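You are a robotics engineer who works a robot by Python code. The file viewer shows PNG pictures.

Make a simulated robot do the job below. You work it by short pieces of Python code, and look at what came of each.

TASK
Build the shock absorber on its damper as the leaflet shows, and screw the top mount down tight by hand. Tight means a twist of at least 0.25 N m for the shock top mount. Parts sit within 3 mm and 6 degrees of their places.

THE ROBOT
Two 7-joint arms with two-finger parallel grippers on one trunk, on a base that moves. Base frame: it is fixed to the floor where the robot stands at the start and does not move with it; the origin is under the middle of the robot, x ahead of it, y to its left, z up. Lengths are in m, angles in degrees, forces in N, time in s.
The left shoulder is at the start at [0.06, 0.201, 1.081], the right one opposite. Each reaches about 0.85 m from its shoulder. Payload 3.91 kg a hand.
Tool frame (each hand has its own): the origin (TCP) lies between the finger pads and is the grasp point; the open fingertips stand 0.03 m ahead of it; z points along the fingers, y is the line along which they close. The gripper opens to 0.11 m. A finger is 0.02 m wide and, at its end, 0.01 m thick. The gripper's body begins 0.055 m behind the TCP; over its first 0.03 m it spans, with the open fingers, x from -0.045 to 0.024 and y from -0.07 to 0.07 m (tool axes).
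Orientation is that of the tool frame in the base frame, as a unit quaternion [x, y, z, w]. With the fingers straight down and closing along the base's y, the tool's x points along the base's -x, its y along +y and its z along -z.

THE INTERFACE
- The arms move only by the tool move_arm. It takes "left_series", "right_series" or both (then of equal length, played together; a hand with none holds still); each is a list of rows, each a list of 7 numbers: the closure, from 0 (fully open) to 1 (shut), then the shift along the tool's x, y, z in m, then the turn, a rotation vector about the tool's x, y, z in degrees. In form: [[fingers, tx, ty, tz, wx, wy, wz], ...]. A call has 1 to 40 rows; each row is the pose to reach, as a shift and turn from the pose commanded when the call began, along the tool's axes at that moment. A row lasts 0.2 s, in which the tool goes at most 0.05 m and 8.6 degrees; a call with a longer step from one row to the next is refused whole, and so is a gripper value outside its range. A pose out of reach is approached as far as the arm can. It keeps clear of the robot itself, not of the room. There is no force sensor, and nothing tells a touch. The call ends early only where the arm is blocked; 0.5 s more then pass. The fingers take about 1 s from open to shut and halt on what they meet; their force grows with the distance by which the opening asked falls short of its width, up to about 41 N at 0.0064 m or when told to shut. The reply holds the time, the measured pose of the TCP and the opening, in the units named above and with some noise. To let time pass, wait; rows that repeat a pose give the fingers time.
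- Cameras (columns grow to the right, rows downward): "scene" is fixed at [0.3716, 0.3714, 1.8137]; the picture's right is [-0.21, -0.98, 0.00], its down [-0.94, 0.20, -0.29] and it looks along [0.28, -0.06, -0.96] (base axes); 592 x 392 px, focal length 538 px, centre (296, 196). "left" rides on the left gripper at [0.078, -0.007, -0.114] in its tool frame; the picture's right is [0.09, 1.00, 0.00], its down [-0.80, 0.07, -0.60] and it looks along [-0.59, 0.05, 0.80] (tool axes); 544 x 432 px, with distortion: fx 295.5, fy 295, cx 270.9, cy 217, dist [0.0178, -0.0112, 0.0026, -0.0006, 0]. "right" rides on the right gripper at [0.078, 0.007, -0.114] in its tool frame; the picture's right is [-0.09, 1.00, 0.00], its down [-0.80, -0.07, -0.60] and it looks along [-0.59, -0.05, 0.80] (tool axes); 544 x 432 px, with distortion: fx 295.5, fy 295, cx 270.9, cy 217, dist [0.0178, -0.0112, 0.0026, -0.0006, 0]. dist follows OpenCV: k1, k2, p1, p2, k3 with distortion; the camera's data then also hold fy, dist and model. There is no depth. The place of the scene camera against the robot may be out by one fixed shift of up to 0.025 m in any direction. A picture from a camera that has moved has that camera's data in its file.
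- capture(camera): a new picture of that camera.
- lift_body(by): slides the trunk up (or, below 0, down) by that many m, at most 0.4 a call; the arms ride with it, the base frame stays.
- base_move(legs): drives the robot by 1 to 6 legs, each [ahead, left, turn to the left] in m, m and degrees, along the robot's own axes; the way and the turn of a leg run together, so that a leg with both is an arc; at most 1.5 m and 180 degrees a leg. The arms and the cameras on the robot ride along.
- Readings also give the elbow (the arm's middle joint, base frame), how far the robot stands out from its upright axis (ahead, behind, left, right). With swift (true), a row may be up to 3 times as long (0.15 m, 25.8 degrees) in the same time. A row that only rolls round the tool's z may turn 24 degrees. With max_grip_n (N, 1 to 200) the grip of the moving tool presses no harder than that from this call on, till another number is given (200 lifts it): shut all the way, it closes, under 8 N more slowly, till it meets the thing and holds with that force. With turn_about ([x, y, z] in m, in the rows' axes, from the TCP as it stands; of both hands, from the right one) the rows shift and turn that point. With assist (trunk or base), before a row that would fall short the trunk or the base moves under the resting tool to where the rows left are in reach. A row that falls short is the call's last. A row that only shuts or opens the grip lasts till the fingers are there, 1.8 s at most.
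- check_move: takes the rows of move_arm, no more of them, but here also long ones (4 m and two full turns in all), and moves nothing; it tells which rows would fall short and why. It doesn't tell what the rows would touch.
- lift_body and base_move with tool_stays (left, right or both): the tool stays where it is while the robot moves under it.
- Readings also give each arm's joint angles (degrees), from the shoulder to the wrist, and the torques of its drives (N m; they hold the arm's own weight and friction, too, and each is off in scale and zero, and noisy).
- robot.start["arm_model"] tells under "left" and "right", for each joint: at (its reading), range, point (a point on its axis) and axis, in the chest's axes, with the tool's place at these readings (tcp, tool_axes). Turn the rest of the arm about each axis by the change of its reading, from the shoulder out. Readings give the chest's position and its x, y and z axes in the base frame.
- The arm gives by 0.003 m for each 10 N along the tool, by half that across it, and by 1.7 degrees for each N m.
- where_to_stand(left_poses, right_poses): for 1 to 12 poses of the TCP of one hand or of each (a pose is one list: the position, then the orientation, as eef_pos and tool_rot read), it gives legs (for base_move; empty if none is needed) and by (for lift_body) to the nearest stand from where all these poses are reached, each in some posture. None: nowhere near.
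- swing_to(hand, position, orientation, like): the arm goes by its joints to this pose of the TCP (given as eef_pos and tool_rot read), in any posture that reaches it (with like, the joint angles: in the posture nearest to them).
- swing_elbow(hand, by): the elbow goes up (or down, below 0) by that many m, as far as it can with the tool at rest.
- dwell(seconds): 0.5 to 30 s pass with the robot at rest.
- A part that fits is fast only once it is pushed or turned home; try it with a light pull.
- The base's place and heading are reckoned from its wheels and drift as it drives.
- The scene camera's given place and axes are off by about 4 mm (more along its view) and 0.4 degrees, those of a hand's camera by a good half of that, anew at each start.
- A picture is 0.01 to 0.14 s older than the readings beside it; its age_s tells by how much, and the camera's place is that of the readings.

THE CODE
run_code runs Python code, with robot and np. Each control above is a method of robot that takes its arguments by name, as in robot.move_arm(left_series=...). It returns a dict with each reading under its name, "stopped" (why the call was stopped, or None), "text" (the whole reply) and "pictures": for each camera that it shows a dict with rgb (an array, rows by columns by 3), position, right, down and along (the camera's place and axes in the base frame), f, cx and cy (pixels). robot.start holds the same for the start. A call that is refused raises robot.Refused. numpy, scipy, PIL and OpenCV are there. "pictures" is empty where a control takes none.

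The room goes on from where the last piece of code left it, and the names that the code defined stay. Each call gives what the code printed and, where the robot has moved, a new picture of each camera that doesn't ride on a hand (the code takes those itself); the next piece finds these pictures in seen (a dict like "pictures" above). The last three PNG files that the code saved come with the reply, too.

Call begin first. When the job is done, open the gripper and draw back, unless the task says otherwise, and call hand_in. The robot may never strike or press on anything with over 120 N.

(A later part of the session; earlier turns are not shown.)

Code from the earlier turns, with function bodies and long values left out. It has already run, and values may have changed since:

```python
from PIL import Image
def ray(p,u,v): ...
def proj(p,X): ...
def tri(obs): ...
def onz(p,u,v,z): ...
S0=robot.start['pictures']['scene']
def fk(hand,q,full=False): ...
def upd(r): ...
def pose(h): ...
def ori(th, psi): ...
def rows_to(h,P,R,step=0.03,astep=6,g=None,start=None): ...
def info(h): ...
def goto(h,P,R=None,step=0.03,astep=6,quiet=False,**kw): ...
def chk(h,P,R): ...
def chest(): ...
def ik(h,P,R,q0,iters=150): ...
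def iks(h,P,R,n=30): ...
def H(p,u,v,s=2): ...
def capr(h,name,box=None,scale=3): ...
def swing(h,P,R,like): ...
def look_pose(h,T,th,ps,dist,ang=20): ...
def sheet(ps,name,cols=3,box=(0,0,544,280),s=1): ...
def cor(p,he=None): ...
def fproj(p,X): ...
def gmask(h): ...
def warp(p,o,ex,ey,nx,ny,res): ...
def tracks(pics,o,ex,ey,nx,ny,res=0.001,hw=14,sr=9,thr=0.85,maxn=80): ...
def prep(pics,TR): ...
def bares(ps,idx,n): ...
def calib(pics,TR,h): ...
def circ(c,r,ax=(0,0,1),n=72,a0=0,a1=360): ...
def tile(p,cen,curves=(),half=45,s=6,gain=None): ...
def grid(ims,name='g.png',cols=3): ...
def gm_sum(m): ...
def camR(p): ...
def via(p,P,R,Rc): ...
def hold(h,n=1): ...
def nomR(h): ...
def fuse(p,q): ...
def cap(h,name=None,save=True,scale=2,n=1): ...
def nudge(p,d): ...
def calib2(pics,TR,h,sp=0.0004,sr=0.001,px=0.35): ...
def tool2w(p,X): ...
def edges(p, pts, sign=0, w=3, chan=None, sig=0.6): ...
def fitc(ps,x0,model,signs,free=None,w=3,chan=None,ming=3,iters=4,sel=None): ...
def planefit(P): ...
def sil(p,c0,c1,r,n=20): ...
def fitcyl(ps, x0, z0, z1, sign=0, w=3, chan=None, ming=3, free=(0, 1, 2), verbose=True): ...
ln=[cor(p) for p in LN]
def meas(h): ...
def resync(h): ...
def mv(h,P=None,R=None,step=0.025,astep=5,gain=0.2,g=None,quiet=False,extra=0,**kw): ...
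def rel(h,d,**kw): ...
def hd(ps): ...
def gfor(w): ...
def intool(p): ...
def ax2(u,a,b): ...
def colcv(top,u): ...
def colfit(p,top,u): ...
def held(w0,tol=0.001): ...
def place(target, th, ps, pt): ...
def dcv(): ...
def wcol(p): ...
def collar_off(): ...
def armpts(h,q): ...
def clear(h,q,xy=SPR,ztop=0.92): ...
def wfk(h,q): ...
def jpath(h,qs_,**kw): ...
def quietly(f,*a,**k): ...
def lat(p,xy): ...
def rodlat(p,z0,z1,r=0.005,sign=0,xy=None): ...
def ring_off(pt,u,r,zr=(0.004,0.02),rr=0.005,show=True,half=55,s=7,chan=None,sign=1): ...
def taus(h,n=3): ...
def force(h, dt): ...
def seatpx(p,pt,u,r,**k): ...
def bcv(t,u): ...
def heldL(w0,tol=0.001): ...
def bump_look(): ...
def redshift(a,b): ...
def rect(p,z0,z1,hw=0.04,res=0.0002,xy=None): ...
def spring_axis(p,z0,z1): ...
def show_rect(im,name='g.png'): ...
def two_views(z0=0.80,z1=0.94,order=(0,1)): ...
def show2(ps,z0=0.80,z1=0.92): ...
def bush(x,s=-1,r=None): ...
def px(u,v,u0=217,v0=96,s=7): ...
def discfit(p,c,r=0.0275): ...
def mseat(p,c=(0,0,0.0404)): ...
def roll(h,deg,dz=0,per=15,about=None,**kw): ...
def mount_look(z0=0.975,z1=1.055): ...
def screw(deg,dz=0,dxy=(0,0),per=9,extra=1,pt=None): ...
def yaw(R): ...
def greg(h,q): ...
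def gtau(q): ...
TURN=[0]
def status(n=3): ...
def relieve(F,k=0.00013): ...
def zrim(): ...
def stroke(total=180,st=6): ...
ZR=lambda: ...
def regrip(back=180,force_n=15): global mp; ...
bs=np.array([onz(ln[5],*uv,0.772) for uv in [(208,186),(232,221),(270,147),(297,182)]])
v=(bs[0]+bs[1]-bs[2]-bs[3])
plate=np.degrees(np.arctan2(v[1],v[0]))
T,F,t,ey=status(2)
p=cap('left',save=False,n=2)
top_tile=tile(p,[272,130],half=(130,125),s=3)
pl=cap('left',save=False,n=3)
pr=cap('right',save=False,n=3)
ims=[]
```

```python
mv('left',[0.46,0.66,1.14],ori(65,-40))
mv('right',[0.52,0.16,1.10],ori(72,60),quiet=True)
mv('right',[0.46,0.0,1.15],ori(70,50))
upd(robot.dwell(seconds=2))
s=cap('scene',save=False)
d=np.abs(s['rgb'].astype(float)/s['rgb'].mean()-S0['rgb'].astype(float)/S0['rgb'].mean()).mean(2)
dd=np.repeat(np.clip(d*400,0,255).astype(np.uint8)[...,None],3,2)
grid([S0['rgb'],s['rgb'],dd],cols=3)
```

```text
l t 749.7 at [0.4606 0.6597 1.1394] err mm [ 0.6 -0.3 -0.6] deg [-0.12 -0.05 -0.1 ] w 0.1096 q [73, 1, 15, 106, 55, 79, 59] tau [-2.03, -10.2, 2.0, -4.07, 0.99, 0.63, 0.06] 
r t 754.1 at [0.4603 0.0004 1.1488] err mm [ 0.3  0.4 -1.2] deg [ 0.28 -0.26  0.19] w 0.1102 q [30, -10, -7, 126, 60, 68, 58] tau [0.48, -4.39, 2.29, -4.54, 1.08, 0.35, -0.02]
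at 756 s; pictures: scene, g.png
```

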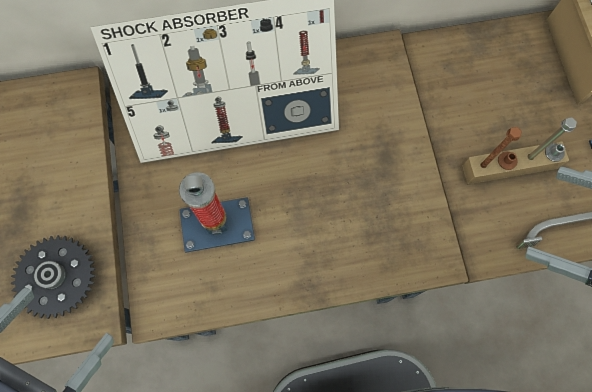

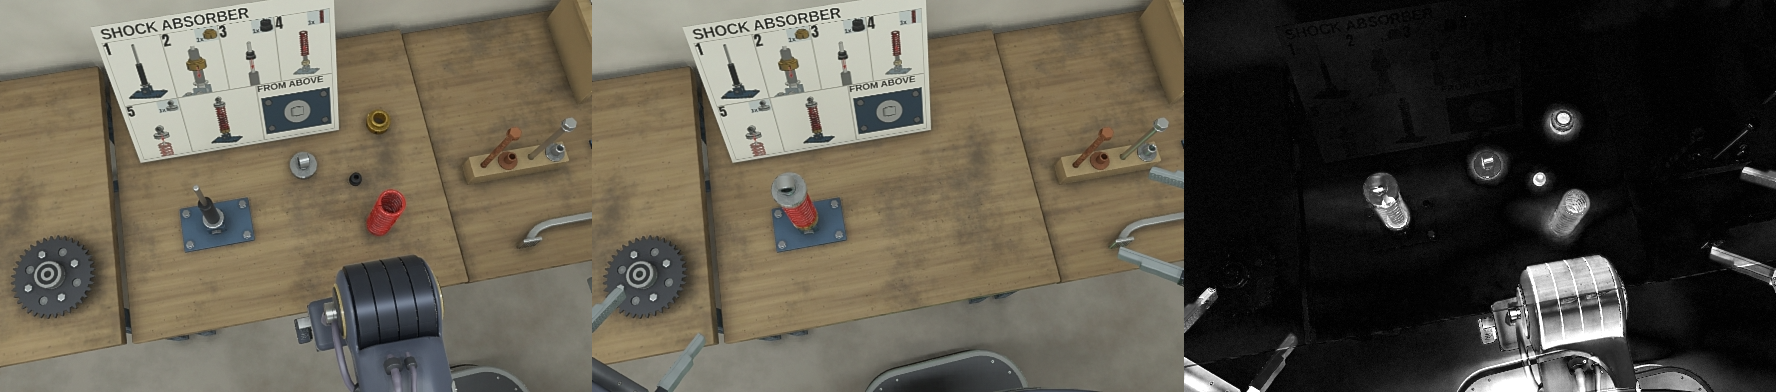

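Request:
hand_in()

```text
Handed in.
```

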